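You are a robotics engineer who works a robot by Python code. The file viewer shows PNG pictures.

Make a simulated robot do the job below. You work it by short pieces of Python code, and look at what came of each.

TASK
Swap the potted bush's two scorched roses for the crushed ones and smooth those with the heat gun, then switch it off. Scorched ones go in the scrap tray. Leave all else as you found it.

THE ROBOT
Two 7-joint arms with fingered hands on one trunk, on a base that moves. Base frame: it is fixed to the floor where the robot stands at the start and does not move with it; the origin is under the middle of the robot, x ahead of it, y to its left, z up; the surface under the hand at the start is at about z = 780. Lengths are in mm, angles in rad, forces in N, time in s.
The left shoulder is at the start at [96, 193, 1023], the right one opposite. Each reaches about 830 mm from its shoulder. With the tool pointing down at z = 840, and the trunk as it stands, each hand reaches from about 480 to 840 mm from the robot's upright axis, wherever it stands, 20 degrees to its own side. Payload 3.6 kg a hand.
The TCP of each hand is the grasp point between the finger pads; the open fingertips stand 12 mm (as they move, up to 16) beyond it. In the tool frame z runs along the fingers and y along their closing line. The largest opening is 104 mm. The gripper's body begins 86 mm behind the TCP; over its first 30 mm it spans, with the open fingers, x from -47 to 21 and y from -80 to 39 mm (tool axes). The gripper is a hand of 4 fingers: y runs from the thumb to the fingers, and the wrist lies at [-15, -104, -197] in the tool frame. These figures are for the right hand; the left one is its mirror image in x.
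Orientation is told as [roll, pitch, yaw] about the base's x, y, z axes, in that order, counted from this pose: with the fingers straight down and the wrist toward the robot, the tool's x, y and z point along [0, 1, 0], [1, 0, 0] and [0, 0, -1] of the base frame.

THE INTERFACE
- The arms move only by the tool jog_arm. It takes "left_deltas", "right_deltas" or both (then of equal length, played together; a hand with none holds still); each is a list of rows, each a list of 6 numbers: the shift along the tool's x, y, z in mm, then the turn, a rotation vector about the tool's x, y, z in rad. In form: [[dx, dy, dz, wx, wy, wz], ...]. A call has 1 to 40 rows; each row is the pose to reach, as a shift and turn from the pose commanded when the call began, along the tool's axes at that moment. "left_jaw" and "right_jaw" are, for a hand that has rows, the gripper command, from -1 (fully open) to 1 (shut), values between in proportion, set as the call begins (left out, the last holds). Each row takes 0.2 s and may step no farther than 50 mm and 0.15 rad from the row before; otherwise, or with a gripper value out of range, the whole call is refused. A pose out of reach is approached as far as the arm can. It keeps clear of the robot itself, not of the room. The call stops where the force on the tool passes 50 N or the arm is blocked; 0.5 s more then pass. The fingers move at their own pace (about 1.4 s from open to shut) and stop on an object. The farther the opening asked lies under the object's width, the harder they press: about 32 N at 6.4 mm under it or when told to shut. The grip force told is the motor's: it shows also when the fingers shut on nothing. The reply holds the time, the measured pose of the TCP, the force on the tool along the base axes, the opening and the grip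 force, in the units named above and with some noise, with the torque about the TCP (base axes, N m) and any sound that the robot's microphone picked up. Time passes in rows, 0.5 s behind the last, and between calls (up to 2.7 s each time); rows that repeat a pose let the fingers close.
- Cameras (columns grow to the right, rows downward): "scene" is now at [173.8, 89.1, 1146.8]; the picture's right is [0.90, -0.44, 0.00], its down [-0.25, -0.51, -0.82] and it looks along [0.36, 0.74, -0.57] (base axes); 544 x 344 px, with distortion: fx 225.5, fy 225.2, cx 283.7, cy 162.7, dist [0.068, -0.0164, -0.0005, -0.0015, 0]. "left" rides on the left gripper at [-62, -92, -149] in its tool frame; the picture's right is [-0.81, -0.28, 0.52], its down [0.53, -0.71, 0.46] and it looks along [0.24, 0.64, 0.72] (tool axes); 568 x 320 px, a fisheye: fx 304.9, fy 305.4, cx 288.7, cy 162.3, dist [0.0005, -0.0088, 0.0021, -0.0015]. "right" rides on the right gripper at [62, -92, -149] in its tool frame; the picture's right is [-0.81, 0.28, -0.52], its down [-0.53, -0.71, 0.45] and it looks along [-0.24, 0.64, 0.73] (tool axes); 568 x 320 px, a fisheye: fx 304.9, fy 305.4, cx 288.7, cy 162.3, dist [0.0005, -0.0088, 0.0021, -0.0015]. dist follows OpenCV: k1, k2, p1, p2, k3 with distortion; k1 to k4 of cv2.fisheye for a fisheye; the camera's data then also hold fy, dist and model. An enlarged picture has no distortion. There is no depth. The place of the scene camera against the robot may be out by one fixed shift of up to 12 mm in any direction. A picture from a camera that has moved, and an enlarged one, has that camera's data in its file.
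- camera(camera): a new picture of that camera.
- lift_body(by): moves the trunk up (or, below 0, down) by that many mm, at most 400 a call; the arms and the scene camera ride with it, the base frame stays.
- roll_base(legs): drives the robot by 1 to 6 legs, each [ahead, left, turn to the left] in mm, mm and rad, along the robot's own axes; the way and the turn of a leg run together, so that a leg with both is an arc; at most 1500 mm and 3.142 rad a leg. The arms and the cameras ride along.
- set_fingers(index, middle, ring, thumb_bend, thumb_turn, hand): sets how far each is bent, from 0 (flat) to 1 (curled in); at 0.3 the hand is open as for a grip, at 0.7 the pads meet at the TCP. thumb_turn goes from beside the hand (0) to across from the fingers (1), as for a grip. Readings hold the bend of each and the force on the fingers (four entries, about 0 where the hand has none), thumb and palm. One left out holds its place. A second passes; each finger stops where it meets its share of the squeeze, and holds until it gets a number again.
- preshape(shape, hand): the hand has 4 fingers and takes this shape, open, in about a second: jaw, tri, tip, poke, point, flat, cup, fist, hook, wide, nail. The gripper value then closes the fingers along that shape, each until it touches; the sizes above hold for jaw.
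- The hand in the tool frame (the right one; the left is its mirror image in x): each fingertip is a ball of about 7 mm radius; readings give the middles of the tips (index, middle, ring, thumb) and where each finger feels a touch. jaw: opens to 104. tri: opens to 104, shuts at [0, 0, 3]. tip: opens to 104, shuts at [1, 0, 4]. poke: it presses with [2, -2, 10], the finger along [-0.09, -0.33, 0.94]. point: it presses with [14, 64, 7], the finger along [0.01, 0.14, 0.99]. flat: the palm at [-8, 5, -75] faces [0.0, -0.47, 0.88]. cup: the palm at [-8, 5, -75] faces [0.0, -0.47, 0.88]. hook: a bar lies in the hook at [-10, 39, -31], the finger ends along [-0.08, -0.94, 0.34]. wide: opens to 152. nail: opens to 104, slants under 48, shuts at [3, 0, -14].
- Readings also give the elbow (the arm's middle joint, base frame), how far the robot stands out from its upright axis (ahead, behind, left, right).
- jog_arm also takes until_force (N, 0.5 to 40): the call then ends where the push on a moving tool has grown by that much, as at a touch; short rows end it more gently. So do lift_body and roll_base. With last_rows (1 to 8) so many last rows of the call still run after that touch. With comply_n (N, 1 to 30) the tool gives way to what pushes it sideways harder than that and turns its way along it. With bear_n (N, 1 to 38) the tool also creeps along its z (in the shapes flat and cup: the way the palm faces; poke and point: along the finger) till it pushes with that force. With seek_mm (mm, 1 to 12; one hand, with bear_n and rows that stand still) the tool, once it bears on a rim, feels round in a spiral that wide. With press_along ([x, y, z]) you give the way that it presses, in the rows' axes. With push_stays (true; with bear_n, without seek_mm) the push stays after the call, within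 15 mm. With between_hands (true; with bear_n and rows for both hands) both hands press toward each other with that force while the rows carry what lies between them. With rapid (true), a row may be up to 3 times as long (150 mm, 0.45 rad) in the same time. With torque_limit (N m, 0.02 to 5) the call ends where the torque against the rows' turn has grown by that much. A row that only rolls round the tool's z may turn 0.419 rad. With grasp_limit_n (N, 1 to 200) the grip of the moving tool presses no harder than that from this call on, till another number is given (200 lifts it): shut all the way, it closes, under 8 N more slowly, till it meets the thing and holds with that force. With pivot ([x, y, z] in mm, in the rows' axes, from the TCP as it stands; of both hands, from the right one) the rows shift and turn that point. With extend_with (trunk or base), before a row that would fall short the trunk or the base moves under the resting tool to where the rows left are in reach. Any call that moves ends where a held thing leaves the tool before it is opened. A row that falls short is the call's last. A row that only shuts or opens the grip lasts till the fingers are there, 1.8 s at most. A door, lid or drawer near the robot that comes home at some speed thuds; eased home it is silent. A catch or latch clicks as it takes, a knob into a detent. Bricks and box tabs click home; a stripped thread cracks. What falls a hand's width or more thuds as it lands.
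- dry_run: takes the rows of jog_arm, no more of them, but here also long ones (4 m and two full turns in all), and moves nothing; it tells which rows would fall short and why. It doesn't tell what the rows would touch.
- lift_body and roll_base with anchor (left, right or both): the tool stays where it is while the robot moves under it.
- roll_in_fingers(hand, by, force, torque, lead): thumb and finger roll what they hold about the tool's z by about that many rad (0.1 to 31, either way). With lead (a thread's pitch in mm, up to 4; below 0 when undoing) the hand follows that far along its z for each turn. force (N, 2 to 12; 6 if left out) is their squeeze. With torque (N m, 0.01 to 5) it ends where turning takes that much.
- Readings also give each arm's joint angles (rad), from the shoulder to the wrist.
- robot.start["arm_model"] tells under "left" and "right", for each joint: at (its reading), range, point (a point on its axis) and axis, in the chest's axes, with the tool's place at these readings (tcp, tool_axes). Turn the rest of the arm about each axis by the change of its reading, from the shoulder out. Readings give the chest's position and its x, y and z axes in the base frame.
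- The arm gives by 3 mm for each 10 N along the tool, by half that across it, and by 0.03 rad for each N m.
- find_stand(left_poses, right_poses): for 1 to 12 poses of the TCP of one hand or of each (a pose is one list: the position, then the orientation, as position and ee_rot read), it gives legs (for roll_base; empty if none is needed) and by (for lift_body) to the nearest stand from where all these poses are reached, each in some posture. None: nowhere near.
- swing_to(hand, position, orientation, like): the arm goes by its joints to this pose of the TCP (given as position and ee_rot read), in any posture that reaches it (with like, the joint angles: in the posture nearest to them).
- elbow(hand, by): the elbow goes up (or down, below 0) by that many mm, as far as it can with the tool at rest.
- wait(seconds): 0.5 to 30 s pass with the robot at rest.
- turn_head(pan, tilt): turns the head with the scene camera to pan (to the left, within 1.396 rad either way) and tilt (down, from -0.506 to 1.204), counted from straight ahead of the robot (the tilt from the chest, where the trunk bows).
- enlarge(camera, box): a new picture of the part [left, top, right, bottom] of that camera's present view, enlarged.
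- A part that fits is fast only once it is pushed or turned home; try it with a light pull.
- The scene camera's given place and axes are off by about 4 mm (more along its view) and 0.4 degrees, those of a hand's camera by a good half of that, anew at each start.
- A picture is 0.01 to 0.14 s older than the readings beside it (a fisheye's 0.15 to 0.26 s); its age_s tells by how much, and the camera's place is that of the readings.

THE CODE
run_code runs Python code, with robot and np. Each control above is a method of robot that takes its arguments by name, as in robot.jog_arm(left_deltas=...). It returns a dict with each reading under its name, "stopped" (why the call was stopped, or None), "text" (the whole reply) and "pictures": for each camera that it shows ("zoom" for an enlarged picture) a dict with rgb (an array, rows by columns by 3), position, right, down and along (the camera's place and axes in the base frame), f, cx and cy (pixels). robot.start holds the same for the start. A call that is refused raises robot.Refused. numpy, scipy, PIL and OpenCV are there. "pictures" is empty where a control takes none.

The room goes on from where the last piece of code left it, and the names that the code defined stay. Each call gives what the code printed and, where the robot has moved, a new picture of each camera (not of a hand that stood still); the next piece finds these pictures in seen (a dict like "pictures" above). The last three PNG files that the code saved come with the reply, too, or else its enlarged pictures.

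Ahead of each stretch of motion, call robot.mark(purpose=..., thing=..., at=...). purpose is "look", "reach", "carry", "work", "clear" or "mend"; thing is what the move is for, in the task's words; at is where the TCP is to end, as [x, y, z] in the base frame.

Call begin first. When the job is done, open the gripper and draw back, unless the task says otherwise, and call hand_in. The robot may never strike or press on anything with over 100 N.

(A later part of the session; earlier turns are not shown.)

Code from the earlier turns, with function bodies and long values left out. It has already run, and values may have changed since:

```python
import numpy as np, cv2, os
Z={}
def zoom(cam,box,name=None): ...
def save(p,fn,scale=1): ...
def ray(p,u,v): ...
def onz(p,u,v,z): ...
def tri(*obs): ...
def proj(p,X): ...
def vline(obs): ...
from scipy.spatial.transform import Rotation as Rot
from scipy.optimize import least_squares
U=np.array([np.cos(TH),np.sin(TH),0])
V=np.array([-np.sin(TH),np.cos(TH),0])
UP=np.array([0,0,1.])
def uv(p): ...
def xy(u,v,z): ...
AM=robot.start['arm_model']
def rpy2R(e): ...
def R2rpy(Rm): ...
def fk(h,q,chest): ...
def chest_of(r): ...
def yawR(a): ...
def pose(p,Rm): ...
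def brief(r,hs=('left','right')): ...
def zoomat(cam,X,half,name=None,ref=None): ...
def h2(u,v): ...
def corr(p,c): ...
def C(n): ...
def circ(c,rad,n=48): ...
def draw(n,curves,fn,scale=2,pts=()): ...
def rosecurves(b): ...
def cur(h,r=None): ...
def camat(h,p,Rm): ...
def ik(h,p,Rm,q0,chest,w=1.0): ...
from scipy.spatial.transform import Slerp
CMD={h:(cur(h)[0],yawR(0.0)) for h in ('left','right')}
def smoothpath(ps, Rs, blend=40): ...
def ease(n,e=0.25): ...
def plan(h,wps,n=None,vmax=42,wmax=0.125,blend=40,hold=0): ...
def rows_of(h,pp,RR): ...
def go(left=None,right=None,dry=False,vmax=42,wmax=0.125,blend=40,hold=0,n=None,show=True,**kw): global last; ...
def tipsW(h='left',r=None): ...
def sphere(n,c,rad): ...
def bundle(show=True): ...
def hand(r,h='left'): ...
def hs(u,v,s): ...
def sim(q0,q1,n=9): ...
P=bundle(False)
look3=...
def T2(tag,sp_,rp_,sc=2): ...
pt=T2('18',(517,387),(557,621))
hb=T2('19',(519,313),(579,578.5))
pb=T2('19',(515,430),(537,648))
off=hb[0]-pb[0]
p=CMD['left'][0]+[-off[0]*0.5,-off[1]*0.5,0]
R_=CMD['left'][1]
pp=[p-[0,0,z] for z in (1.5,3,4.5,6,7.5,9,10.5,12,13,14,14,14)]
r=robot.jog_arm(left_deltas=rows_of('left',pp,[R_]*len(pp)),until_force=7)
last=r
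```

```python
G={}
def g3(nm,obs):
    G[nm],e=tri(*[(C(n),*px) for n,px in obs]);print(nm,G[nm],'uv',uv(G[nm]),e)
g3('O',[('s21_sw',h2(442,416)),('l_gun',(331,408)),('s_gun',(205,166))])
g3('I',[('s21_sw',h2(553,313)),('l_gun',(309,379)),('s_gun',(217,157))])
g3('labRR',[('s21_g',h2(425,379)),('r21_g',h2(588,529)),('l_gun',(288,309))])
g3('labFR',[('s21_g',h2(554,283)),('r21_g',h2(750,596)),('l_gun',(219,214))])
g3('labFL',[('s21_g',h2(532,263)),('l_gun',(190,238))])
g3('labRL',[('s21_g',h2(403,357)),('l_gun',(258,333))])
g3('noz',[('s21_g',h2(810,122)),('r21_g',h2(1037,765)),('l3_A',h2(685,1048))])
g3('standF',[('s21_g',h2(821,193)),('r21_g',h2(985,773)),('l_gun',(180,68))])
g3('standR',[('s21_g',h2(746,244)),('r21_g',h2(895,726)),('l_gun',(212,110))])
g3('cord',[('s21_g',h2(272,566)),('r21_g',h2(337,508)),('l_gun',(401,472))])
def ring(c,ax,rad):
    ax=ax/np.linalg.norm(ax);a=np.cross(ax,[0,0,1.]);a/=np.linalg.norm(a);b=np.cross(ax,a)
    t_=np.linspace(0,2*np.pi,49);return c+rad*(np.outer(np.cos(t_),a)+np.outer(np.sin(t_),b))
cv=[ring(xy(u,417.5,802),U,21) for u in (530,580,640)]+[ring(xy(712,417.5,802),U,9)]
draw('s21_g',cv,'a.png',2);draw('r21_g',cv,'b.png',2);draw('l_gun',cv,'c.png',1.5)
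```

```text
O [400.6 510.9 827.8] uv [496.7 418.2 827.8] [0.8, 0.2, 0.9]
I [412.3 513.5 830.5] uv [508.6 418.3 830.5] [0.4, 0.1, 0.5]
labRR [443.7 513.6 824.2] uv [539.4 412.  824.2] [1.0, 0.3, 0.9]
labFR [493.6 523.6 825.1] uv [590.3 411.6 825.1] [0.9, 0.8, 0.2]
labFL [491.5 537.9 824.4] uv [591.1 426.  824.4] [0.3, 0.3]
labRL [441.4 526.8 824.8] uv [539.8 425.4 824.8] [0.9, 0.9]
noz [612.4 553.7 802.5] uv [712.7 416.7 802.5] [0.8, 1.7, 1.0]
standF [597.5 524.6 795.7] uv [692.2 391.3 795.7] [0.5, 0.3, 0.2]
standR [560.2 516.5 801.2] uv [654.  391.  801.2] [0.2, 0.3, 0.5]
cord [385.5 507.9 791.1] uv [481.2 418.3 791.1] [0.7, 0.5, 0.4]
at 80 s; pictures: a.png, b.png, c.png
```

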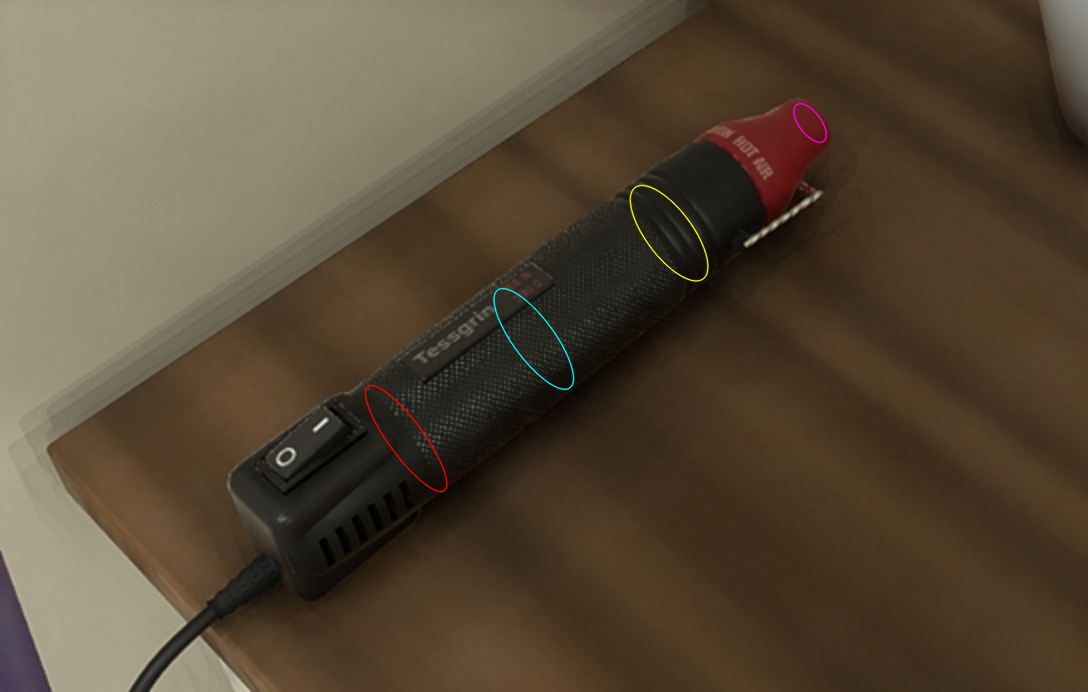

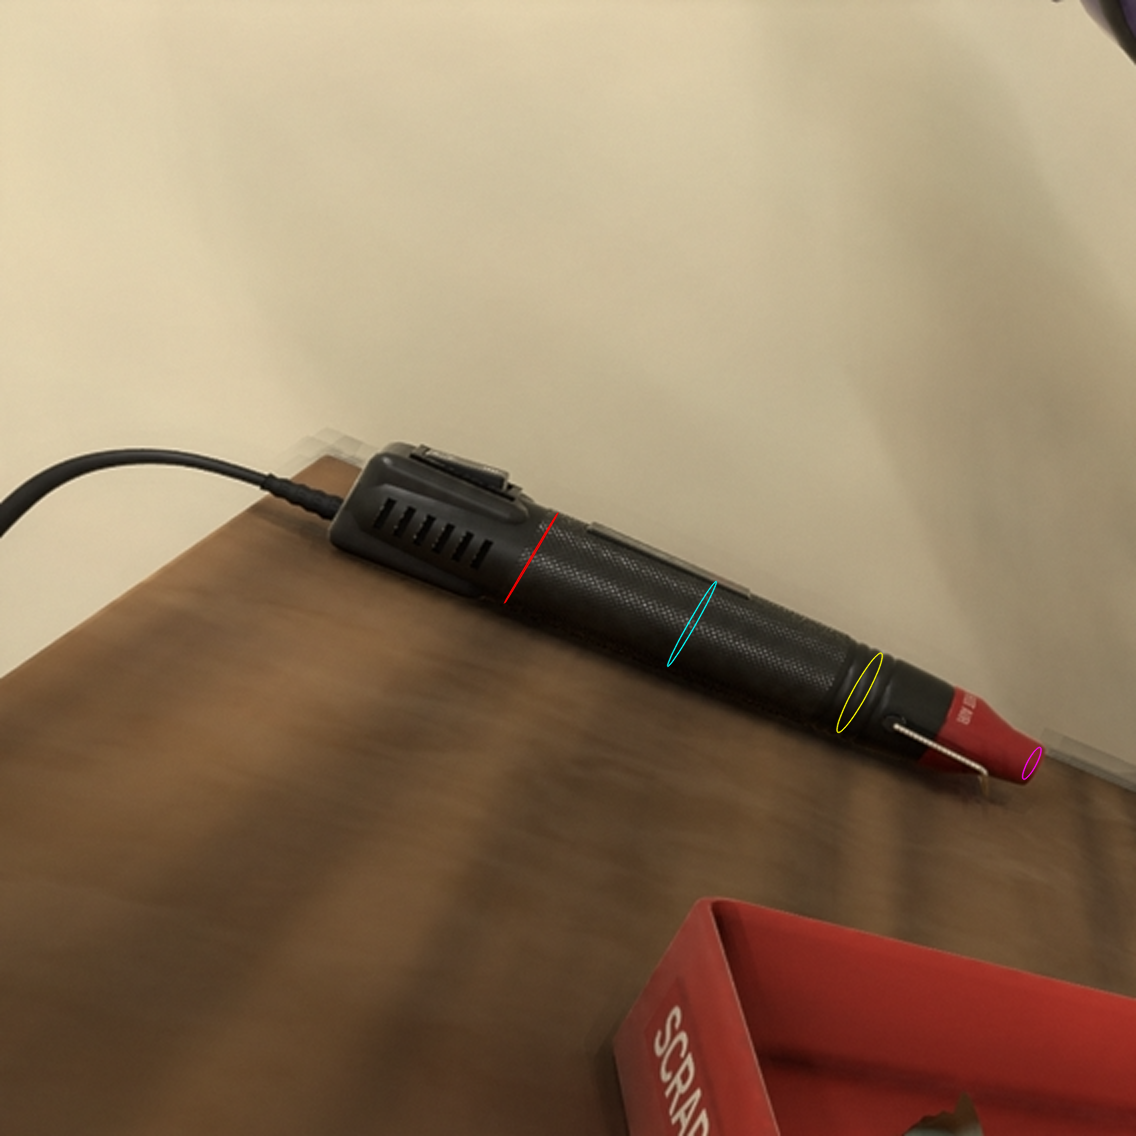

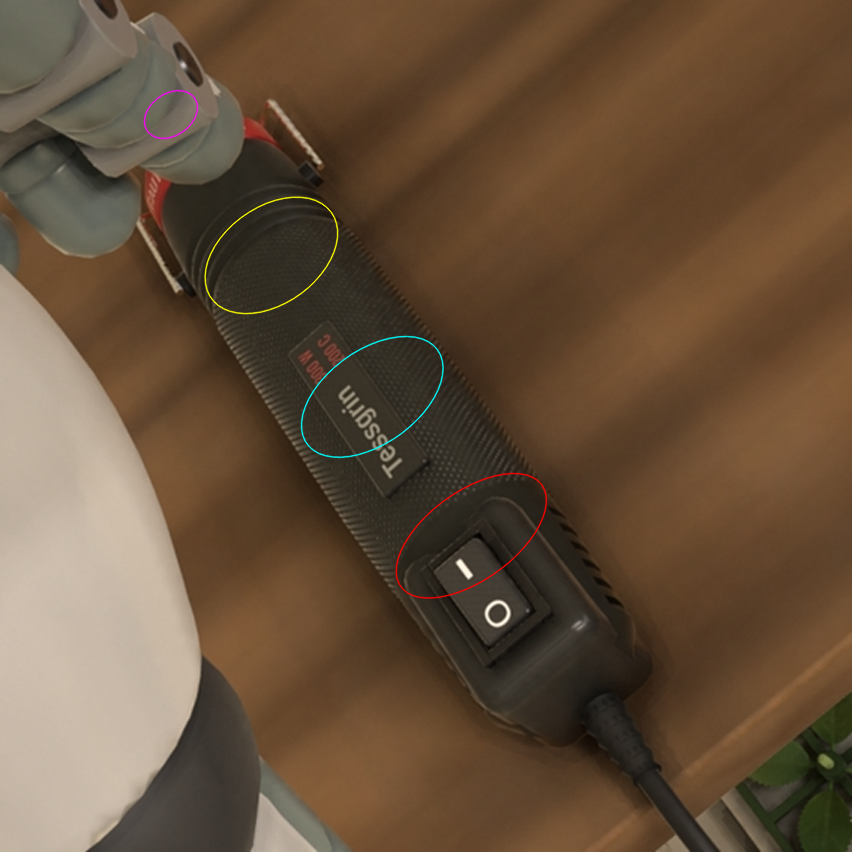

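```python
ch=chest_of(last);qn=np.array(last['left_joint angles'])
W_=np.array([U,V,UP]).T
def Rax(a,deg): return Rot.from_euler(a,deg,degrees=True).as_matrix()
def Rgrasp(lam,rho=0): return W_@Rax('x',rho)@Rax('y',-lam)@np.array([[-1,0,0],[0,1,0],[0,0,-1.]]).T
LAM=15
RG=Rgrasp(LAM);PG=xy(592,418,800)
print(RG.T@U,RG[:,2])
NOZ=RG.T@(xy(713,417.5,802)-PG);AX=RG.T@U
BA=P['Ajoint']+[0,0,27];BB=P['Bjoint']+[1,0.5,28]
def aim(T_,D,a,b,rho):
    Rg=W_@Rax('z',a)@Rax('y',b)@Rax('x',rho)@W_.T
    Rm=Rg@RG;d=Rm@AX
    return T_-d*D-Rm@NOZ,Rm
lo,hi=np.array(AM['left']['range']).T
def follow(q,poses,n=8):
    out=[]
    p0,R0_,_,_=fk('left',q,ch)
    for p1,R1 in poses:
        sl=Slerp([0,1],Rot.from_matrix([R0_,R1]))
        for s_ in np.linspace(0,1,n+1)[1:]:
            q,e=ik('left',p0+(p1-p0)*s_,sl(s_).as_matrix(),q,ch)
        pts=fk('left',q,ch)[2];out.append((q,e,pts));p0,R0_=p1,R1
    return out
def rep(o):
    for q,e,pts in o: print('   q',np.round(q,2).tolist(),'e',round(e,1),'marg',round(float(np.minimum(q-lo,hi-q).min()),2),'elbow uv',uv(pts[3]),'wrist uv',uv(pts[5]))
o=follow(qn,[(xy(640,380,1050),yawR(1.2)),(PG+[0,0,100],RG),(PG,RG)]);rep(o);qg=o[-1][0]
for a,b,rho in [(0,45,0),(0,45,30),(0,45,60),(-15,45,45),(-15,45,75),(-15,35,45),(0,35,45),(-20,55,60)]:
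    print(a,b,rho,'tcp',uv(aim(BA,170,a,b,rho)[0]))
    o=follow(qg,[(PG+[0,0,120],RG),aim(BA,170,a,b,rho),aim(BA,70,a,b,rho),aim(BB,70,a,b,rho),aim(BB,170,a,b,rho)],n=4);rep(o[1:])
```

```text
[-1.   0.   0.3] [ 0.3  0.1 -1. ]
   q [1.5, 1.88, -0.81, 2.2, 1.19, -1.65, 1.55] e 0.0 marg 0.31 elbow uv [ 318.4  440.  1218.2] wrist uv [ 570.4  300.7 1247.2]
   q [1.42, 1.95, -1.38, 2.32, 0.78, -1.39, 2.51] e 0.0 marg 0.19 elbow uv [ 302.5  439.8 1219.8] wrist uv [ 526.4  313.7 1086.7]
   q [1.31, 1.75, -1.59, 2.17, 0.54, -1.28, 2.74] e 0.0 marg 0.26 elbow uv [ 352.2  441.8 1179. ] wrist uv [526.4 313.7 986.7]
0 45 0 tcp [ 577.2  378.3 1194.9]
   q [0.5, 2.43, -0.06, 1.71, 1.86, -2.01, 1.56] e 0.0 marg 0.0 elbow uv [ 379.1  326.6 1395.9] wrist uv [ 662.8  273.9 1373.2]
   q [0.15, 2.41, 0.04, 1.55, 1.85, -1.86, 1.61] e 0.0 marg 0.15 elbow uv [ 454.8  314.6 1368.9] wrist uv [ 733.5  273.9 1302.5]
   q [0.06, 2.57, 0.22, 1.59, 2.06, -1.93, 1.79] e 0.0 marg 0.0 elbow uv [ 477.1  265.1 1388.5] wrist uv [ 741.6  171.  1318.1]
   q [0.41, 2.57, 0.13, 1.78, 2.11, -2.01, 1.76] e 12.8 marg 0.0 elbow uv [ 394.6  284.2 1420.7] wrist uv [ 661.5  177.6 1387.4]
0 45 30 tcp [ 577.6  379.2 1195.2]
   q [0.56, 2.42, 0.0, 2.12, 1.49, -2.01, 1.62] e 0.0 marg 0.0 elbow uv [ 364.9  331.3 1395.9] wrist uv [ 608.6  195.5 1319. ]
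   q [0.19, 2.4, 0.09, 1.94, 1.44, -1.89, 1.74] e 0.0 marg 0.12 elbow uv [ 447.4  316.3 1372.4] wrist uv [ 679.3  195.5 1248.3]
   q [0.02, 2.57, 0.37, 1.91, 1.67, -2.01, 1.88] e 0.5 marg 0.0 elbow uv [ 484.5  259.9 1385.9] wrist uv [ 687.1   92.9 1264.1]
   q [0.42, 2.57, 0.27, 2.11, 1.77, -2.01, 1.76] e 20.1 marg 0.0 elbow uv [ 389.2  281.9 1423.7] wrist uv [ 604.6  107.9 1339.4]
0 45 60 tcp [ 578.3  379.7 1195.9]
   q [0.61, 2.44, -0.1, 2.51, 1.06, -2.01, 1.67] e 0.0 marg 0.0 elbow uv [ 353.2  331.3 1398.5] wrist uv [ 533.9  165.9 1244.3]
   q [0.16, 2.4, 0.01, 2.3, 0.97, -1.98, 1.85] e 0.0 marg 0.02 elbow uv [ 452.6  318.  1367.3] wrist uv [ 604.6  165.9 1173.6]
   q [0.06, 2.57, 0.32, 2.27, 1.28, -2.01, 1.9] e 20.5 marg 0.0 elbow uv [ 477.7  262.3 1389.7] wrist uv [ 606.1   79.4 1205.8]
   q [0.47, 2.57, 0.3, 2.46, 1.41, -2.01, 1.73] e 27.6 marg 0.0 elbow uv [ 377.6  283.7 1426.1] wrist uv [ 529.1   85.4 1279.4]
-15 45 45 tcp [ 585.4  432.9 1195.5]
   q [1.12, 2.11, -0.36, 2.4, 0.83, -1.95, 1.19] e 0.0 marg 0.06 elbow uv [ 298.6  412.3 1300.9] wrist uv [ 527.   235.5 1283. ]
   q [0.55, 1.95, -0.06, 2.28, 0.68, -2.0, 1.37] e 0.0 marg 0.0 elbow uv [ 390.5  411.3 1276.7] wrist uv [ 595.3  217.2 1212.3]
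   q [0.15, 2.36, 0.32, 2.28, 1.15, -2.01, 1.74] e 0.0 marg 0.0 elbow uv [ 453.   319.8 1365.5] wrist uv [ 603.4  114.3 1227.9]
   q [0.61, 2.37, 0.19, 2.43, 1.27, -2.01, 1.55] e 0.0 marg 0.0 elbow uv [ 355.2  339.7 1390.7] wrist uv [ 535.1  132.6 1298.6]
-15 45 75 tcp [ 586.2  433.  1196.3]
   q [0.93, 2.57, -0.69, 2.51, 0.43, -1.39, 1.55] e 42.9 marg 0.0 elbow uv [ 262.8  330.8 1398.9] wrist uv [ 493.7  267.3 1236.3]
   q [0.26, 2.57, -0.53, 2.51, 0.33, -1.72, 2.09] e 3.7 marg 0.0 elbow uv [ 428.3  293.1 1401.1] wrist uv [ 524.5  236.4 1134.2]
   q [0.08, 2.57, 0.05, 2.51, 0.74, -2.0, 1.94] e 15.7 marg 0.0 elbow uv [ 473.   270.  1388.6] wrist uv [ 549.4  125.9 1149.5]
   q [0.56, 2.57, 0.04, 2.51, 0.98, -1.83, 1.57] e 55.5 marg 0.0 elbow uv [ 355.2  294.9 1424.3] wrist uv [ 528.9  132.8 1259. ]
-15 35 45 tcp [ 554.   441.3 1156.6]
   q [1.1, 2.39, -0.6, 2.51, 0.87, -1.66, 1.58] e 13.4 marg 0.0 elbow uv [ 252.7  373.  1353.5] wrist uv [ 496.1  253.2 1252.6]
   q [0.59, 2.2, -0.35, 2.41, 0.75, -1.79, 1.84] e 0.0 marg 0.11 elbow uv [ 371.1  382.2 1338.7] wrist uv [ 560.2  226.6 1184.5]
   q [0.19, 2.34, 0.22, 2.43, 1.1, -2.0, 2.03] e 0.0 marg 0.0 elbow uv [ 444.8  329.  1362.4] wrist uv [ 568.3  123.7 1200.1]
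   q [0.67, 2.57, -0.02, 2.51, 1.35, -1.78, 1.84] e 24.1 marg 0.0 elbow uv [ 327.5  302.  1423.4] wrist uv [ 520.5  144.9 1275.5]
0 35 45 tcp [ 545.4  379.5 1156.6]
   q [0.65, 2.4, -0.14, 2.51, 1.27, -2.01, 1.97] e 4.3 marg 0.0 elbow uv [ 345.6  341.9 1390.5] wrist uv [ 530.9  174.5 1244.2]
   q [0.21, 2.36, 0.0, 2.29, 1.17, -1.94, 2.09] e 0.0 marg 0.06 elbow uv [ 441.9  328.2 1365.2] wrist uv [ 607.   173.7 1184.5]
   q [0.03, 2.57, 0.34, 2.25, 1.5, -2.01, 2.22] e 6.1 marg 0.0 elbow uv [ 483.7  260.6 1386.1] wrist uv [ 612.9   76.1 1204.3]
   q [0.44, 2.57, 0.3, 2.49, 1.66, -2.01, 2.14] e 16.9 marg 0.0 elbow uv [ 384.5  282.3 1424.9] wrist uv [ 526.1   85.1 1267.4]
-20 55 60 tcp [ 627.8  436.9 1228.6]
   q [1.18, 2.16, -0.44, 2.4, 0.64, -1.66, 0.9] e 0.0 marg 0.11 elbow uv [ 282.3  409.6 1304.2] wrist uv [ 521.5  248.  1283.9]
   q [0.81, 1.88, -0.31, 2.34, 0.37, -1.83, 0.99] e 0.0 marg 0.17 elbow uv [ 369.5  425.7 1251.5] wrist uv [ 575.4  228.4 1202. ]
   q [0.16, 2.22, 0.35, 2.37, 0.76, -2.01, 1.34] e 0.0 marg 0.0 elbow uv [ 447.   351.6 1335.9] wrist uv [ 583.5  125.5 1217.6]
   q [0.61, 2.15, 0.27, 2.44, 0.87, -2.01, 1.04] e 0.0 marg 0.0 elbow uv [ 368.   381.6 1340.6] wrist uv [ 529.6  145.1 1299.5]
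at 80 s; pictures: none, as the robot has not moved
```

```python
def moved(ch,base0,dx,dy,dth,dz=0):
    Rz=Rot.from_euler('z',dth).as_matrix();b=np.array([base0[0],base0[1],0])
    return (b+[dx,dy,dz]+Rz@(ch[0]-b),Rz@ch[1])
def followh(h,q,poses,chx,n=6):
    out=[];p0,R0_,_,_=fk(h,q,chx)
    for p1,R1 in poses:
        sl=Slerp([0,1],Rot.from_matrix([R0_,R1]))
        for s_ in np.linspace(0,1,n+1)[1:]:
            q,e=ik(h,p0+(p1-p0)*s_,sl(s_).as_matrix(),q,chx)
        out.append((q,e,fk(h,q,chx)[2]));p0,R0_=p1,R1
    return out
def setgrasp(lam,rho,ug=598):
    global RG,PG,NOZ,AX
    RG=Rgrasp(lam,rho);PG=xy(ug,418,800.5);NOZ=RG.T@(xy(713,417.5,802)-PG);AX=RG.T@U
base0=last['robot x, y, heading'];print(base0)
qr=np.array(last['right_joint angles'])
for (dx,dy,dth) in [(10,60,0.5),(10,90,0.45)]:
    chx=moved(ch,base0,dx,dy,dth)
    print('STAND',dx,dy,dth,'R shoulder',uv(fk('right',qr,chx)[2][1]),'L shoulder',uv(fk('left',qn,chx)[2][1]),'R tcp',uv(fk('right',qr,chx)[0]))
    setgrasp(8,10)
    o=followh('right',qr,[(PG+[0,0,100],RG),(PG,RG)],chx,10);rep(o);qg=o[-1][0]
    for a,b,rho in [(10,45,20),(20,45,40),(10,55,35)]:
        print(a,b,rho,'tcp',uv(aim(BA,170,a,b,rho)[0]))
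        o=followh('right',qg,[(PG+[0,0,120],RG),aim(BA,170,a,b,rho),aim(BA,60,a,b,rho),aim(BB,60,a,b,rho),aim(BB,170,a,b,rho)],chx,4);rep(o[1:])
```

```text
[204.8, 2.1, 0.001]
STAND 10 60 0.5 R shoulder [ 346.3 -149.5 1160.7] L shoulder [ 234.3  219.  1160.8] R tcp [762.6  36.4 990.7]
   q [2.21, -0.18, -2.02, 1.38, -1.99, 0.42, -2.46] e 0.0 marg 0.22 elbow uv [ 610.6   16.  1190.8] wrist uv [ 585.3  280.9 1076.8]
   q [1.95, -0.22, -2.08, 1.22, -2.25, 0.36, -2.4] e 0.0 marg 0.18 elbow uv [ 601.7   25.  1111.2] wrist uv [585.4 280.9 976.8]
10 45 20 tcp [ 584.9  343.6 1191.2]
   q [2.13, 0.22, -1.25, 1.46, -1.01, 0.81, -2.98] e 0.0 marg 0.03 elbow uv [ 654.5  -99.9 1187.3] wrist uv [ 691.7  170.4 1284.1]
   q [1.71, 0.02, -0.76, 1.29, -1.57, 1.16, -3.0] e 23.2 marg 0.0 elbow uv [ 629.6  -50.2 1070.9] wrist uv [ 742.9  174.3 1214.3]
   q [1.58, 0.13, -0.48, 1.49, -1.57, 1.44, -3.0] e 12.4 marg 0.0 elbow uv [ 628.1  -92.8 1036.2] wrist uv [ 764.3   77.3 1226.9]
   q [1.67, 0.12, -0.46, 1.71, -1.54, 1.47, -2.74] e 0.0 marg 0.27 elbow uv [ 636.8  -85.7 1062.3] wrist uv [ 699.8   67.4 1299.7]
20 45 40 tcp [ 594.   309.9 1191.5]
   q [1.91, 0.39, -1.12, 1.7, -1.09, 0.6, -2.99] e 0.0 marg 0.01 elbow uv [ 657.5 -153.2 1125. ] wrist uv [ 691.5  113.  1233.6]
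   q [1.53, 0.12, -0.69, 1.5, -1.57, 0.98, -3.0] e 27.3 marg 0.0 elbow uv [ 618.4  -86.  1018.9] wrist uv [ 735.3  131.  1170.6]
   q [1.38, 0.16, -0.34, 1.67, -1.57, 1.32, -3.0] e 20.0 marg 0.0 elbow uv [ 602.2 -112.9  983.7] wrist uv [ 754.1   32.  1183.1]
   q [1.43, 0.13, -0.27, 1.9, -1.56, 1.39, -2.78] e 0.0 marg 0.23 elbow uv [ 609.9 -102.3  998. ] wrist uv [ 699.6   10.1 1249.2]
10 55 35 tcp [ 622.5  350.5 1223.4]
   q [2.1, 0.29, -1.25, 1.5, -1.02, 0.57, -2.79] e 0.0 marg 0.21 elbow uv [ 657.9 -121.6 1178.7] wrist uv [ 705.5  148.4 1271.6]
   q [1.61, -0.01, -0.62, 1.25, -1.56, 1.05, -3.0] e 1.3 marg 0.0 elbow uv [ 618.2  -47.5 1043.2] wrist uv [ 766.2  158.9 1182.1]
   q [1.53, 0.23, -0.52, 1.51, -1.46, 1.16, -2.92] e 0.0 marg 0.08 elbow uv [ 627.1 -122.3 1024.5] wrist uv [ 775.7   56.4 1197. ]
   q [1.67, 0.25, -0.52, 1.73, -1.51, 1.17, -2.57] e 0.0 marg 0.43 elbow uv [ 643.2 -124.7 1063.8] wrist uv [ 713.5   45.5 1287.1]
STAND 10 90 0.45 R shoulder [ 343.9 -126.1 1160.7] L shoulder [ 250.6  247.6 1160.8] R tcp [769.1  38.8 990.7]
   q [2.21, -0.15, -2.0, 1.49, -2.09, 0.45, -2.4] e 0.0 marg 0.25 elbow uv [ 620.7   17.5 1191.6] wrist uv [ 585.4  280.9 1076.8]
   q [1.95, -0.18, -2.05, 1.33, -2.35, 0.4, -2.35] e 0.0 marg 0.22 elbow uv [ 613.6   24.9 1108.9] wrist uv [585.4 280.9 976.8]
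10 45 20 tcp [ 584.9  343.6 1191.2]
   q [2.13, 0.25, -1.25, 1.53, -0.97, 0.8, -2.98] e 0.0 marg 0.02 elbow uv [ 655.  -100.4 1188.6] wrist uv [ 691.7  170.4 1284.1]
   q [1.68, 0.02, -0.73, 1.35, -1.57, 1.21, -3.0] e 21.0 marg 0.0 elbow uv [ 628.3  -40.  1061.2] wrist uv [ 745.8  175.9 1214.1]
   q [1.55, 0.1, -0.43, 1.53, -1.57, 1.51, -3.0] e 11.5 marg 0.0 elbow uv [ 623.3  -77.  1027.7] wrist uv [ 765.5   77.9 1226.7]
   q [1.64, 0.09, -0.41, 1.76, -1.53, 1.53, -2.73] e 0.0 marg 0.28 elbow uv [ 632.9  -69.6 1053.6] wrist uv [ 699.8   67.4 1299.7]
20 45 40 tcp [ 594.   309.9 1191.5]
   q [1.89, 0.4, -1.1, 1.76, -1.08, 0.62, -2.99] e 0.0 marg 0.01 elbow uv [ 653.6 -150.3 1119.4] wrist uv [ 691.5  113.  1233.6]
   q [1.49, 0.1, -0.65, 1.55, -1.57, 1.04, -3.0] e 26.3 marg 0.0 elbow uv [ 613.1  -73.8 1009.1] wrist uv [ 737.1  132.  1170.6]
   q [1.35, 0.11, -0.29, 1.69, -1.57, 1.4, -3.0] e 19.7 marg 0.0 elbow uv [595.  -91.8 976.4] wrist uv [ 755.2   32.4 1183. ]
   q [1.41, 0.08, -0.21, 1.93, -1.55, 1.47, -2.77] e 0.0 marg 0.23 elbow uv [603.3 -79.4 991.3] wrist uv [ 699.6   10.1 1249.2]
10 55 35 tcp [ 622.5  350.5 1223.4]
   q [2.09, 0.31, -1.24, 1.56, -1.02, 0.58, -2.79] e 0.0 marg 0.22 elbow uv [ 656.9 -120.2 1175.2] wrist uv [ 705.5  148.4 1271.6]
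   q [1.64, 0.07, -0.76, 1.31, -1.41, 0.98, -3.0] e 0.1 marg 0.0 elbow uv [ 629.2  -58.4 1050.1] wrist uv [ 767.5  159.3 1181.5]
   q [1.58, 0.32, -0.65, 1.55, -1.31, 1.08, -2.94] e 0.0 marg 0.06 elbow uv [ 631.9 -137.8 1037.7] wrist uv [ 775.7   56.4 1197. ]
   q [1.73, 0.36, -0.64, 1.76, -1.36, 1.06, -2.59] e 0.0 marg 0.41 elbow uv [ 646.4 -147.1 1081.7] wrist uv [ 713.5   45.5 1287.1]
at 80 s; pictures: none, as the robot has not moved
```

```python
import time
def ikm(h,p,Rm,q0,chest,wm=6.0):
    lo,hi=np.array(AM[h]['range']).T
    def res(q):
        t_,R_,_,_=fk(h,q,chest)
        m=np.maximum(0,0.5-np.minimum(q-lo,hi-q))
        return np.r_[(t_-p),200*Rot.from_matrix(R_@Rm.T).as_rotvec(),1.0*(q-q0),wm*m]
    s_=least_squares(res,np.clip(q0,lo+1e-3,hi-1e-3),bounds=(lo,hi),max_nfev=30,xtol=1e-4,ftol=1e-4)
    return s_.x,np.linalg.norm(s_.fun[:6])
def followm(h,q,poses,chx,n=3):
    out=[];p0,R0_,_,_=fk(h,q,chx)
    for p1,R1 in poses:
        sl=Slerp([0,1],Rot.from_matrix([R0_,R1]))
        for s_ in np.linspace(0,1,n+1)[1:]:
            q,e=ikm(h,p0+(p1-p0)*s_,sl(s_).as_matrix(),q,chx)
        out.append((q,e,fk(h,q,chx)[2]));p0,R0_=p1,R1
    return out
t0=time.time()
chx=moved(ch,base0,10,70,0.5)
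setgrasp(8,10)
o=followm('right',qr,[(PG+[0,0,100],RG),(PG,RG)],chx,6);rep(o);qg=o[-1][0]
for a,b,rho in [(0,50,0),(0,50,20),(0,50,45),(-10,50,30),(15,50,0),(15,55,65),(0,60,30)]:
    print(a,b,rho,'tcp',uv(aim(BA,170,a,b,rho)[0]))
    o=followm('right',qg,[(PG+[0,0,120],RG),aim(BA,170,a,b,rho),aim(BA,60,a,b,rho),aim(BB,60,a,b,rho)],chx,3);rep(o[1:])
print(time.time()-t0)
```

```text
q [2.09, -0.1, -1.86, 1.44, -2.08, 0.57, -2.56] e 0.1 marg 0.3 elbow uv [ 625.8    5.7 1157.2] wrist uv [ 585.3  280.8 1076.8]
   q [1.85, -0.14, -1.92, 1.28, -2.29, 0.48, -2.55] e 0.1 marg 0.27 elbow uv [ 610.7   12.5 1082.4] wrist uv [585.3 280.8 976.8]
0 50 0 tcp [ 600.1  378.3 1207.9]
   q [2.11, -0.14, -0.88, 0.92, -1.27, 1.38, -2.97] e 0.2 marg 0.04 elbow uv [ 621.2   11.4 1189.7] wrist uv [ 726.8  241.  1330.9]
   q [1.88, -0.12, -0.72, 0.96, -1.57, 1.4, -3.0] e 30.0 marg 0.0 elbow uv [ 624.     4.1 1122.5] wrist uv [ 765.9  221.3 1251. ]
   q [1.78, 0.02, -0.51, 1.16, -1.57, 1.66, -3.0] e 11.0 marg 0.0 elbow uv [ 638.7  -42.3 1094.6] wrist uv [ 795.   132.5 1264.3]
0 50 20 tcp [ 600.3  378.7 1208.1]
   q [1.98, 0.11, -0.98, 1.45, -1.46, 0.93, -2.61] e 0.0 marg 0.4 elbow uv [ 650.3  -57.2 1146.5] wrist uv [ 683.1  189.6 1294.1]
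   q [1.76, 0.04, -0.84, 1.23, -1.5, 1.03, -2.96] e 0.2 marg 0.04 elbow uv [ 636.3  -43.1 1083.9] wrist uv [ 753.7  189.5 1209.9]
   q [1.61, 0.2, -0.58, 1.52, -1.56, 1.27, -2.87] e 0.1 marg 0.13 elbow uv [ 636.9 -101.7 1044.6] wrist uv [ 761.8   86.7 1225.5]
0 50 45 tcp [ 600.7  379.2 1208.4]
   q [1.89, 0.26, -1.13, 1.86, -2.33, 0.61, -1.73] e 0.0 marg 0.54 elbow uv [ 656.5 -103.3 1117.8] wrist uv [ 613.8  157.5 1235.9]
   q [1.87, 0.34, -1.33, 1.66, -2.16, 0.26, -1.95] e 0.0 marg 0.7 elbow uv [ 656.4 -126.8 1105. ] wrist uv [ 684.5  157.5 1151.6]
   q [2.01, 0.68, -1.47, 1.91, -1.94, 0.14, -2.02] e 0.0 marg 0.61 elbow uv [ 647.9 -230.6 1146.5] wrist uv [ 692.6   54.6 1167.2]
-10 50 30 tcp [ 603.4  410.9 1208.2]
   q [2.13, 0.18, -1.28, 1.66, -2.01, 0.59, -1.84] e 0.0 marg 0.59 elbow uv [ 654.3  -77.7 1187.2] wrist uv [ 623.   197.3 1271.9]
   q [1.99, 0.25, -1.38, 1.53, -1.8, 0.4, -2.21] e 0.0 marg 0.66 elbow uv [ 658.4  -98.7 1142. ] wrist uv [ 692.6  185.1 1187.7]
   q [1.99, 0.57, -1.33, 1.8, -1.64, 0.44, -2.31] e 0.0 marg 0.69 elbow uv [ 655.8 -197.6 1143.9] wrist uv [ 700.7   82.1 1203.2]
15 50 0 tcp [ 606.2  330.5 1207.9]
   q [1.95, -0.23, -0.44, 0.98, -1.56, 1.76, -3.0] e 23.1 marg 0.0 elbow uv [ 612.3   28.8 1149.5] wrist uv [ 745.3  211.5 1330.4]
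   q [1.83, -0.11, -0.62, 1.04, -1.57, 1.58, -3.0] e 67.7 marg 0.0 elbow uv [ 625.7   -3.1 1110.3] wrist uv [ 769.7  200.7 1257. ]
   q [1.75, -0.02, -0.38, 1.18, -1.57, 1.87, -3.0] e 47.2 marg 0.0 elbow uv [ 634.1  -34.1 1087.6] wrist uv [ 800.8  117.8 1269.1]
15 55 65 tcp [ 626.   336.9 1223.9]
   q [1.66, 0.33, -0.94, 1.95, -2.36, 0.52, -1.76] e 0.0 marg 0.5 elbow uv [ 642.8 -132.3 1054. ] wrist uv [ 636.   114.2 1205.7]
   q [1.69, 0.39, -1.22, 1.68, -2.23, 0.11, -1.9] e 0.0 marg 0.63 elbow uv [ 644.8 -148.7 1059.7] wrist uv [ 696.9  130.5 1115.6]
   q [1.85, 0.75, -1.38, 1.91, -2.13, -0.04, -1.8] e 0.0 marg 0.61 elbow uv [ 636.2 -252.8 1110.7] wrist uv [ 705.    27.6 1131.1]
0 60 30 tcp [ 641.   378.9 1236.8]
   q [2.04, 0.2, -1.08, 1.42, -1.35, 0.71, -2.49] e 0.0 marg 0.52 elbow uv [ 656.5  -83.  1162.8] wrist uv [ 707.6  172.  1289.8]
   q [1.7, 0.07, -0.79, 1.26, -1.52, 0.91, -2.8] e 0.1 marg 0.2 elbow uv [ 634.9  -54.4 1067.1] wrist uv [ 762.4  172.  1194.7]
   q [1.56, 0.24, -0.55, 1.53, -1.55, 1.13, -2.73] e 0.1 marg 0.28 elbow uv [ 633.2 -113.9 1032.9] wrist uv [ 770.6   69.1 1210.2]
7.210188627243042
at 80 s; pictures: none, as the robot has not moved
```

```python
def chest_at(dz):
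    # rough trunk model from the three heights seen so far
    zs=[1033.7,1170.4,1194.1,1320];xs=[80.3,52.1,46.8,20];ps=[0.641,0.502,0.465,0.28]
    z=1170.4+dz;x=np.interp(z,zs,xs);pt=np.interp(z,zs,ps)
    return (np.array([204.8+x,0,z]),Rot.from_euler('y',pt).as_matrix())
t0=time.time()
setgrasp(15,10,592)
for (dx,dy,dth,dz) in [(-40,-60,0,130),(-20,-150,0.25,130)]:
    chx=moved(chest_at(dz),base0,dx,dy,dth)
    print('STAND',dx,dy,dth,dz,'L shoulder',uv(fk('left',qn,chx)[2][1]))
    q0=np.array([1.0,0.8,-0.3,1.8,0.4,-1.8,1.2])
    qg,e=ikm('left',PG+[0,0,100],RG,q0,chx)
    o=followm('left',qg,[(PG,RG)],chx,2);rep(o);qg=o[-1][0]
    for a,b,rho in [(-15,50,30),(-15,50,60),(-20,50,80),(-25,40,30),(0,50,80)]:
        print(a,b,rho,'tcp',uv(aim(BA,170,a,b,rho)[0]))
        o=followm('left',qg,[(PG+[0,0,120],RG),aim(BA,170,a,b,rho),aim(BA,60,a,b,rho),aim(BB,60,a-10,b,rho),aim(BB,170,a-10,b,rho)],chx,3);rep(o[1:])
print(time.time()-t0)
```

```text
STAND -40 -60 0 130 L shoulder [ 230.8   87.2 1294.3]
   q [0.1, 0.79, -0.04, 1.48, -0.1, -1.29, 2.08] e 0.0 marg 0.72 elbow uv [ 257.9  306.2 1071.9] wrist uv [526.4 282.8 966.2]
-15 50 30 tcp [ 603.3  427.5 1212.8]
   q [-0.38, 1.57, 0.75, 2.03, 0.33, -2.0, 0.96] e 0.1 marg 0.01 elbow uv [ 323.7  386.5 1296.7] wrist uv [ 566.9  230.3 1311.8]
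   q [-0.47, 2.16, 0.2, 1.76, 0.8, -1.62, 1.62] e 0.0 marg 0.39 elbow uv [ 424.8  308.9 1401.1] wrist uv [ 635.2  212.  1227.6]
   q [-0.5, 2.22, 0.34, 1.92, 0.78, -1.7, 1.63] e 0.1 marg 0.3 elbow uv [ 438.1  290.9 1411.5] wrist uv [ 616.8  137.5 1243.1]
   q [0.08, 2.21, -0.02, 2.17, 0.85, -1.69, 1.5] e 0.1 marg 0.32 elbow uv [ 350.3  318.7 1468.5] wrist uv [ 552.7  167.4 1327.4]
-15 50 60 tcp [ 603.9  427.7 1213.2]
   q [-0.32, 1.1, 0.68, 2.29, -0.32, -1.53, 0.58] e 0.0 marg 0.22 elbow uv [ 236.   378.9 1179.8] wrist uv [ 483.2  241.6 1241.4]
   q [0.17, 1.04, 0.06, 2.0, -0.55, -1.47, 0.69] e 0.0 marg 0.52 elbow uv [ 292.1  349.6 1134.3] wrist uv [ 551.5  223.3 1157.1]
   q [0.3, 1.0, -0.09, 2.15, -0.56, -1.5, 0.59] e 0.0 marg 0.36 elbow uv [ 310.4  337.1 1122.7] wrist uv [ 536.3  163.1 1172.7]
   q [0.04, 0.97, 0.45, 2.42, -0.33, -1.51, 0.32] e 0.1 marg 0.09 elbow uv [ 266.4  350.2 1127.7] wrist uv [ 472.3  193.  1256.9]
-20 50 80 tcp [ 609.4  443.1 1213.6]
   q [-0.66, 0.88, 0.92, 2.24, -0.6, -0.85, 0.77] e 0.0 marg 0.27 elbow uv [ 147.5  365.8 1177.5] wrist uv [ 430.8  309.6 1196.7]
   q [-0.29, 1.01, 0.37, 1.98, -0.87, -0.98, 0.96] e 0.0 marg 0.53 elbow uv [ 221.3  364.8 1149.2] wrist uv [ 497.2  285.4 1112.4]
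   q [-0.22, 1.06, 0.25, 2.12, -0.85, -0.99, 0.91] e 0.0 marg 0.39 elbow uv [ 238.1  367.3 1153.9] wrist uv [ 493.6  233.8 1128. ]
   q [-0.59, 0.91, 0.86, 2.36, -0.52, -0.82, 0.67] e 0.1 marg 0.15 elbow uv [ 163.2  367.3 1171.1] wrist uv [ 432.4  269.2 1212.2]
-25 40 30 tcp [ 582.3  473.3 1176.8]
   q [-0.66, 1.2, 1.07, 2.15, 0.15, -1.62, 0.9] e 0.0 marg 0.36 elbow uv [ 229.   394.6 1233.1] wrist uv [ 496.4  292.8 1277. ]
   q [-0.66, 1.59, 0.67, 1.92, 0.22, -1.6, 1.36] e 0.0 marg 0.41 elbow uv [ 327.   385.4 1289.4] wrist uv [ 572.8  257.2 1206.3]
   q [-0.31, 1.88, 0.2, 2.07, 0.37, -1.59, 1.59] e 0.0 marg 0.42 elbow uv [ 370.8  359.9 1359.3] wrist uv [ 563.1  192.9 1221.9]
   q [0.58, 2.08, -0.62, 2.28, 0.46, -1.41, 1.57] e 0.0 marg 0.24 elbow uv [ 273.7  364.5 1433.8] wrist uv [ 494.2  241.2 1292.6]
0 50 80 tcp [ 597.6  379.3 1213.6]
   q [-0.01, 0.82, 0.35, 2.36, -0.77, -1.43, 0.29] e 0.1 marg 0.15 elbow uv [ 240.9  324.8 1090.2] wrist uv [ 475.5  192.7 1196.6]
   q [0.2, 0.75, 0.07, 1.98, -0.97, -1.31, 0.52] e 0.0 marg 0.54 elbow uv [ 279.6  295.3 1065.2] wrist uv [ 546.1  192.7 1112.4]
   q [0.25, 0.71, -0.06, 2.13, -0.98, -1.31, 0.43] e 0.0 marg 0.38 elbow uv [ 287.9  282.6 1056.1] wrist uv [ 525.7  134.  1127.9]
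   q [0.09, 0.81, 0.2, 2.5, -0.75, -1.44, 0.2] e 0.1 marg 0.02 elbow uv [ 260.9  315.4 1081.7] wrist uv [ 456.1  146.3 1212.2]
STAND -20 -150 0.25 130 L shoulder [ 185.4    9.6 1294.3]
   q [0.56, 0.7, -0.25, 1.07, -0.13, -1.03, 1.83] e 0.0 marg 0.98 elbow uv [ 265.   210.  1066.9] wrist uv [526.4 282.8 966.2]
-15 50 30 tcp [ 603.3  427.5 1212.8]
   q [1.11, 1.09, -0.47, 1.7, -0.06, -1.75, 0.5] e 0.0 marg 0.26 elbow uv [ 303.7  285.7 1204.8] wrist uv [ 566.9  230.3 1311.7]
   q [1.03, 0.64, -0.21, 1.39, -0.52, -1.51, 0.38] e 0.0 marg 0.49 elbow uv [ 365.9  199.2 1122.1] wrist uv [ 635.2  211.9 1227.4]
   q [0.96, 0.43, -0.09, 1.64, -0.63, -1.52, 0.15] e 0.0 marg 0.49 elbow uv [ 374.5  146.1 1084.9] wrist uv [ 616.8  137.5 1243. ]
   q [1.03, 0.28, 0.24, 1.88, -0.69, -1.52, -0.33] e 0.0 marg 0.49 elbow uv [ 397.9  113.4 1088.7] wrist uv [ 552.7  167.3 1327.2]
-15 50 60 tcp [ 603.9  427.7 1213.2]
   q [0.56, 1.5, -0.38, 1.97, -0.17, -1.32, 0.92] e 0.0 marg 0.54 elbow uv [ 206.3  321.3 1269.2] wrist uv [ 483.2  241.6 1241.4]
   q [0.78, 1.08, -0.54, 1.67, -0.46, -1.23, 0.81] e 0.0 marg 0.78 elbow uv [ 268.1  281.8 1162.8] wrist uv [ 551.5  223.3 1157.1]
   q [0.78, 1.06, -0.58, 1.88, -0.45, -1.26, 0.73] e 0.0 marg 0.63 elbow uv [ 271.2  278.6 1158.3] wrist uv [ 536.3  163.1 1172.7]
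   q [0.69, 1.47, -0.45, 2.13, -0.16, -1.32, 0.84] e 0.0 marg 0.38 elbow uv [ 212.3  320.3 1263.4] wrist uv [ 472.2  193.  1257. ]
-20 50 80 tcp [ 609.4  443.1 1213.6]
   q [0.32, 1.85, -0.6, 1.89, -0.66, -1.09, 1.65] e 0.0 marg 0.62 elbow uv [ 195.1  314.8 1364.7] wrist uv [ 430.7  309.5 1196.8]
   q [0.55, 1.28, -0.55, 1.63, -0.88, -0.89, 1.28] e 0.0 marg 0.88 elbow uv [ 221.4  305.6 1197.9] wrist uv [ 497.2  285.4 1112.5]
   q [0.56, 1.28, -0.57, 1.82, -0.87, -0.86, 1.21] e 0.0 marg 0.7 elbow uv [ 222.3  305.8 1198.9] wrist uv [ 493.6  233.8 1128. ]
   q [0.54, 1.8, -0.68, 2.03, -0.72, -0.99, 1.54] e 0.0 marg 0.49 elbow uv [ 182.3  318.1 1349.6] wrist uv [ 432.3  269.1 1212.3]
-25 40 30 tcp [ 582.3  473.3 1176.8]
   q [0.55, 1.47, -0.21, 1.79, 0.23, -1.33, 0.93] e 0.0 marg 0.68 elbow uv [ 208.6  320.7 1264.3] wrist uv [ 496.4  292.7 1277. ]
   q [0.88, 1.05, -0.44, 1.56, -0.09, -1.34, 0.8] e 0.0 marg 0.67 elbow uv [ 286.6  278.1 1168.3] wrist uv [ 572.8  257.1 1206.3]
   q [0.89, 1.02, -0.47, 1.77, -0.07, -1.41, 0.74] e 0.0 marg 0.6 elbow uv [ 291.5  273.5 1162.7] wrist uv [ 563.1  192.8 1221.9]
   q [0.69, 1.42, -0.29, 1.95, 0.24, -1.36, 0.84] e 0.0 marg 0.56 elbow uv [ 217.8  318.8 1255. ] wrist uv [ 494.1  241.1 1292.6]
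0 50 80 tcp [ 597.6  379.3 1213.6]
   q [0.41, 1.29, -0.26, 2.07, -0.55, -1.42, 0.73] e 0.0 marg 0.44 elbow uv [ 210.1  308.3 1202.9] wrist uv [ 475.4  192.7 1196.7]
   q [0.66, 0.95, -0.48, 1.68, -0.81, -1.24, 0.77] e 0.0 marg 0.77 elbow uv [ 264.8  260.1 1123.5] wrist uv [ 546.1  192.7 1112.4]
   q [0.65, 0.94, -0.52, 1.89, -0.81, -1.25, 0.69] e 0.0 marg 0.62 elbow uv [ 263.8  256.9 1118.4] wrist uv [ 525.7  134.  1128. ]
   q [0.47, 1.28, -0.31, 2.24, -0.54, -1.41, 0.67] e 0.0 marg 0.27 elbow uv [ 215.8  307.2 1200.9] wrist uv [ 456.1  146.3 1212.2]
16.843249082565308
at 80 s; pictures: none, as the robot has not moved
```

```python
robot.mark(purpose='clear',thing='second crushed rose',at=[700,425,1075])
r=go(left=[(CMD['left'][0],None)],n=1,left_jaw=-0.3)
assert r['left_opening']>58
p=CMD['left'][0]
r=go(left=[(p+[0,0,50],None),([700,425,1075],None)],vmax=25,blend=20)
zoomat('right',[705,480,1000],35,'r22');save(Z['r22'],'a.png',2)
zoomat('scene',[705,480,995],45,'s22');save(Z['s22'],'b.png',2)
robot.mark(purpose='reach',thing='heat gun switch',at=[412,513,900])
r=robot.lift_body(by=120);last=r;brief(r)
r=robot.roll_base(legs=[[-30,-140,0.2]]);last=r;brief(r)
print(r['chest position'],r['chest axes'],r['robot x, y, heading'],r['trunk travel left (down, up)'],r['head pan, tilt'])
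```

```text
t 81.5 stopped None
left pos [720.5, 431.5, 1004.3] rot [-0.001, -0.002, 0.73] F [-0.8, -0.5, 0.3] M [0.04, 0.0, 0.03] open 66.6 grip 0.1
   q [1.5, 1.28, -0.75, 1.87, 0.89, -1.62, 1.14] elbow [377.9, 484.7, 1118.8] uv [ 469.1  397.2 1118.8]
  >> left joints allow a turn about the tool's z of: [2.443, -2.269]
t 82.7 stopped None
left pos [699.1, 424.2, 1076.2] rot [-0.001, -0.003, 0.73] F [-0.7, -0.7, 0.3] M [0.0, 0.0, -0.02] open 66.6 grip 0.1
   q [1.64, 1.26, -0.67, 1.91, 0.96, -1.83, 1.08] elbow [386.5, 484.2, 1133.4] uv [ 477.4  394.9 1133.4]
  >> left joints allow a turn about the tool's z of: [2.269, -1.92]
t 84.7 stopped None
left pos [700.7, 424.2, 1193.4] rot [-0.005, 0.002, 0.737] F [-1.3, -0.4, 0.8] M [0.01, 0.02, 0.01] open 66.6 grip 0.0
   q [1.25, 1.0, -0.45, 1.73, 0.7, -1.91, 0.9] elbow [395.9, 448.5, 1217.9] uv [ 479.3  358.  1217.9]
right pos [728.4, -134.3, 1107.9] rot [0.001, -0.788, 1.191] F [0.0, 0.8, 0.1] M [0.0, 0.01, 0.01] open 103.7 grip 0.1
   q [1.82, 1.02, -1.98, 1.53, -2.86, -0.7, -2.01] elbow [415.5, -445.1, 1278.9] uv [ 315.7 -520.7 1278.9]
t 86.9 stopped None
left pos [589.0, 372.2, 1194.7] rot [-0.006, -0.002, 0.935] F [-0.4, 0.6, -0.3] M [0.01, 0.03, 0.0] open 66.6 grip 0.1
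   q [1.26, 1.0, -0.45, 1.73, 0.7, -1.91, 0.9] elbow [286.8, 336.4, 1223.1] uv [ 349.5  270.6 1223.1]
right pos [727.3, -172.6, 1108.9] rot [-0.002, -0.789, 1.39] F [-0.1, 0.7, 0.7] M [0.01, 0.03, 0.01] open 103.7 grip 0.1
   q [1.82, 1.02, -1.98, 1.54, -2.86, -0.7, -2.01] elbow [485.0, -532.9, 1281.6] uv [ 365.7 -620.8 1281.6]
[190.9, -140.6, 1293.4] [[0.955, 0.1928, -0.2253], [-0.1978, 0.9802, 0.0003], [0.2209, 0.0443, 0.9743]] [188.3, -141.7, 0.202] [-511.0, 26.0] [0.85, 0.548]
at 87 s; pictures: scene, right, left, a.png, b.png
```

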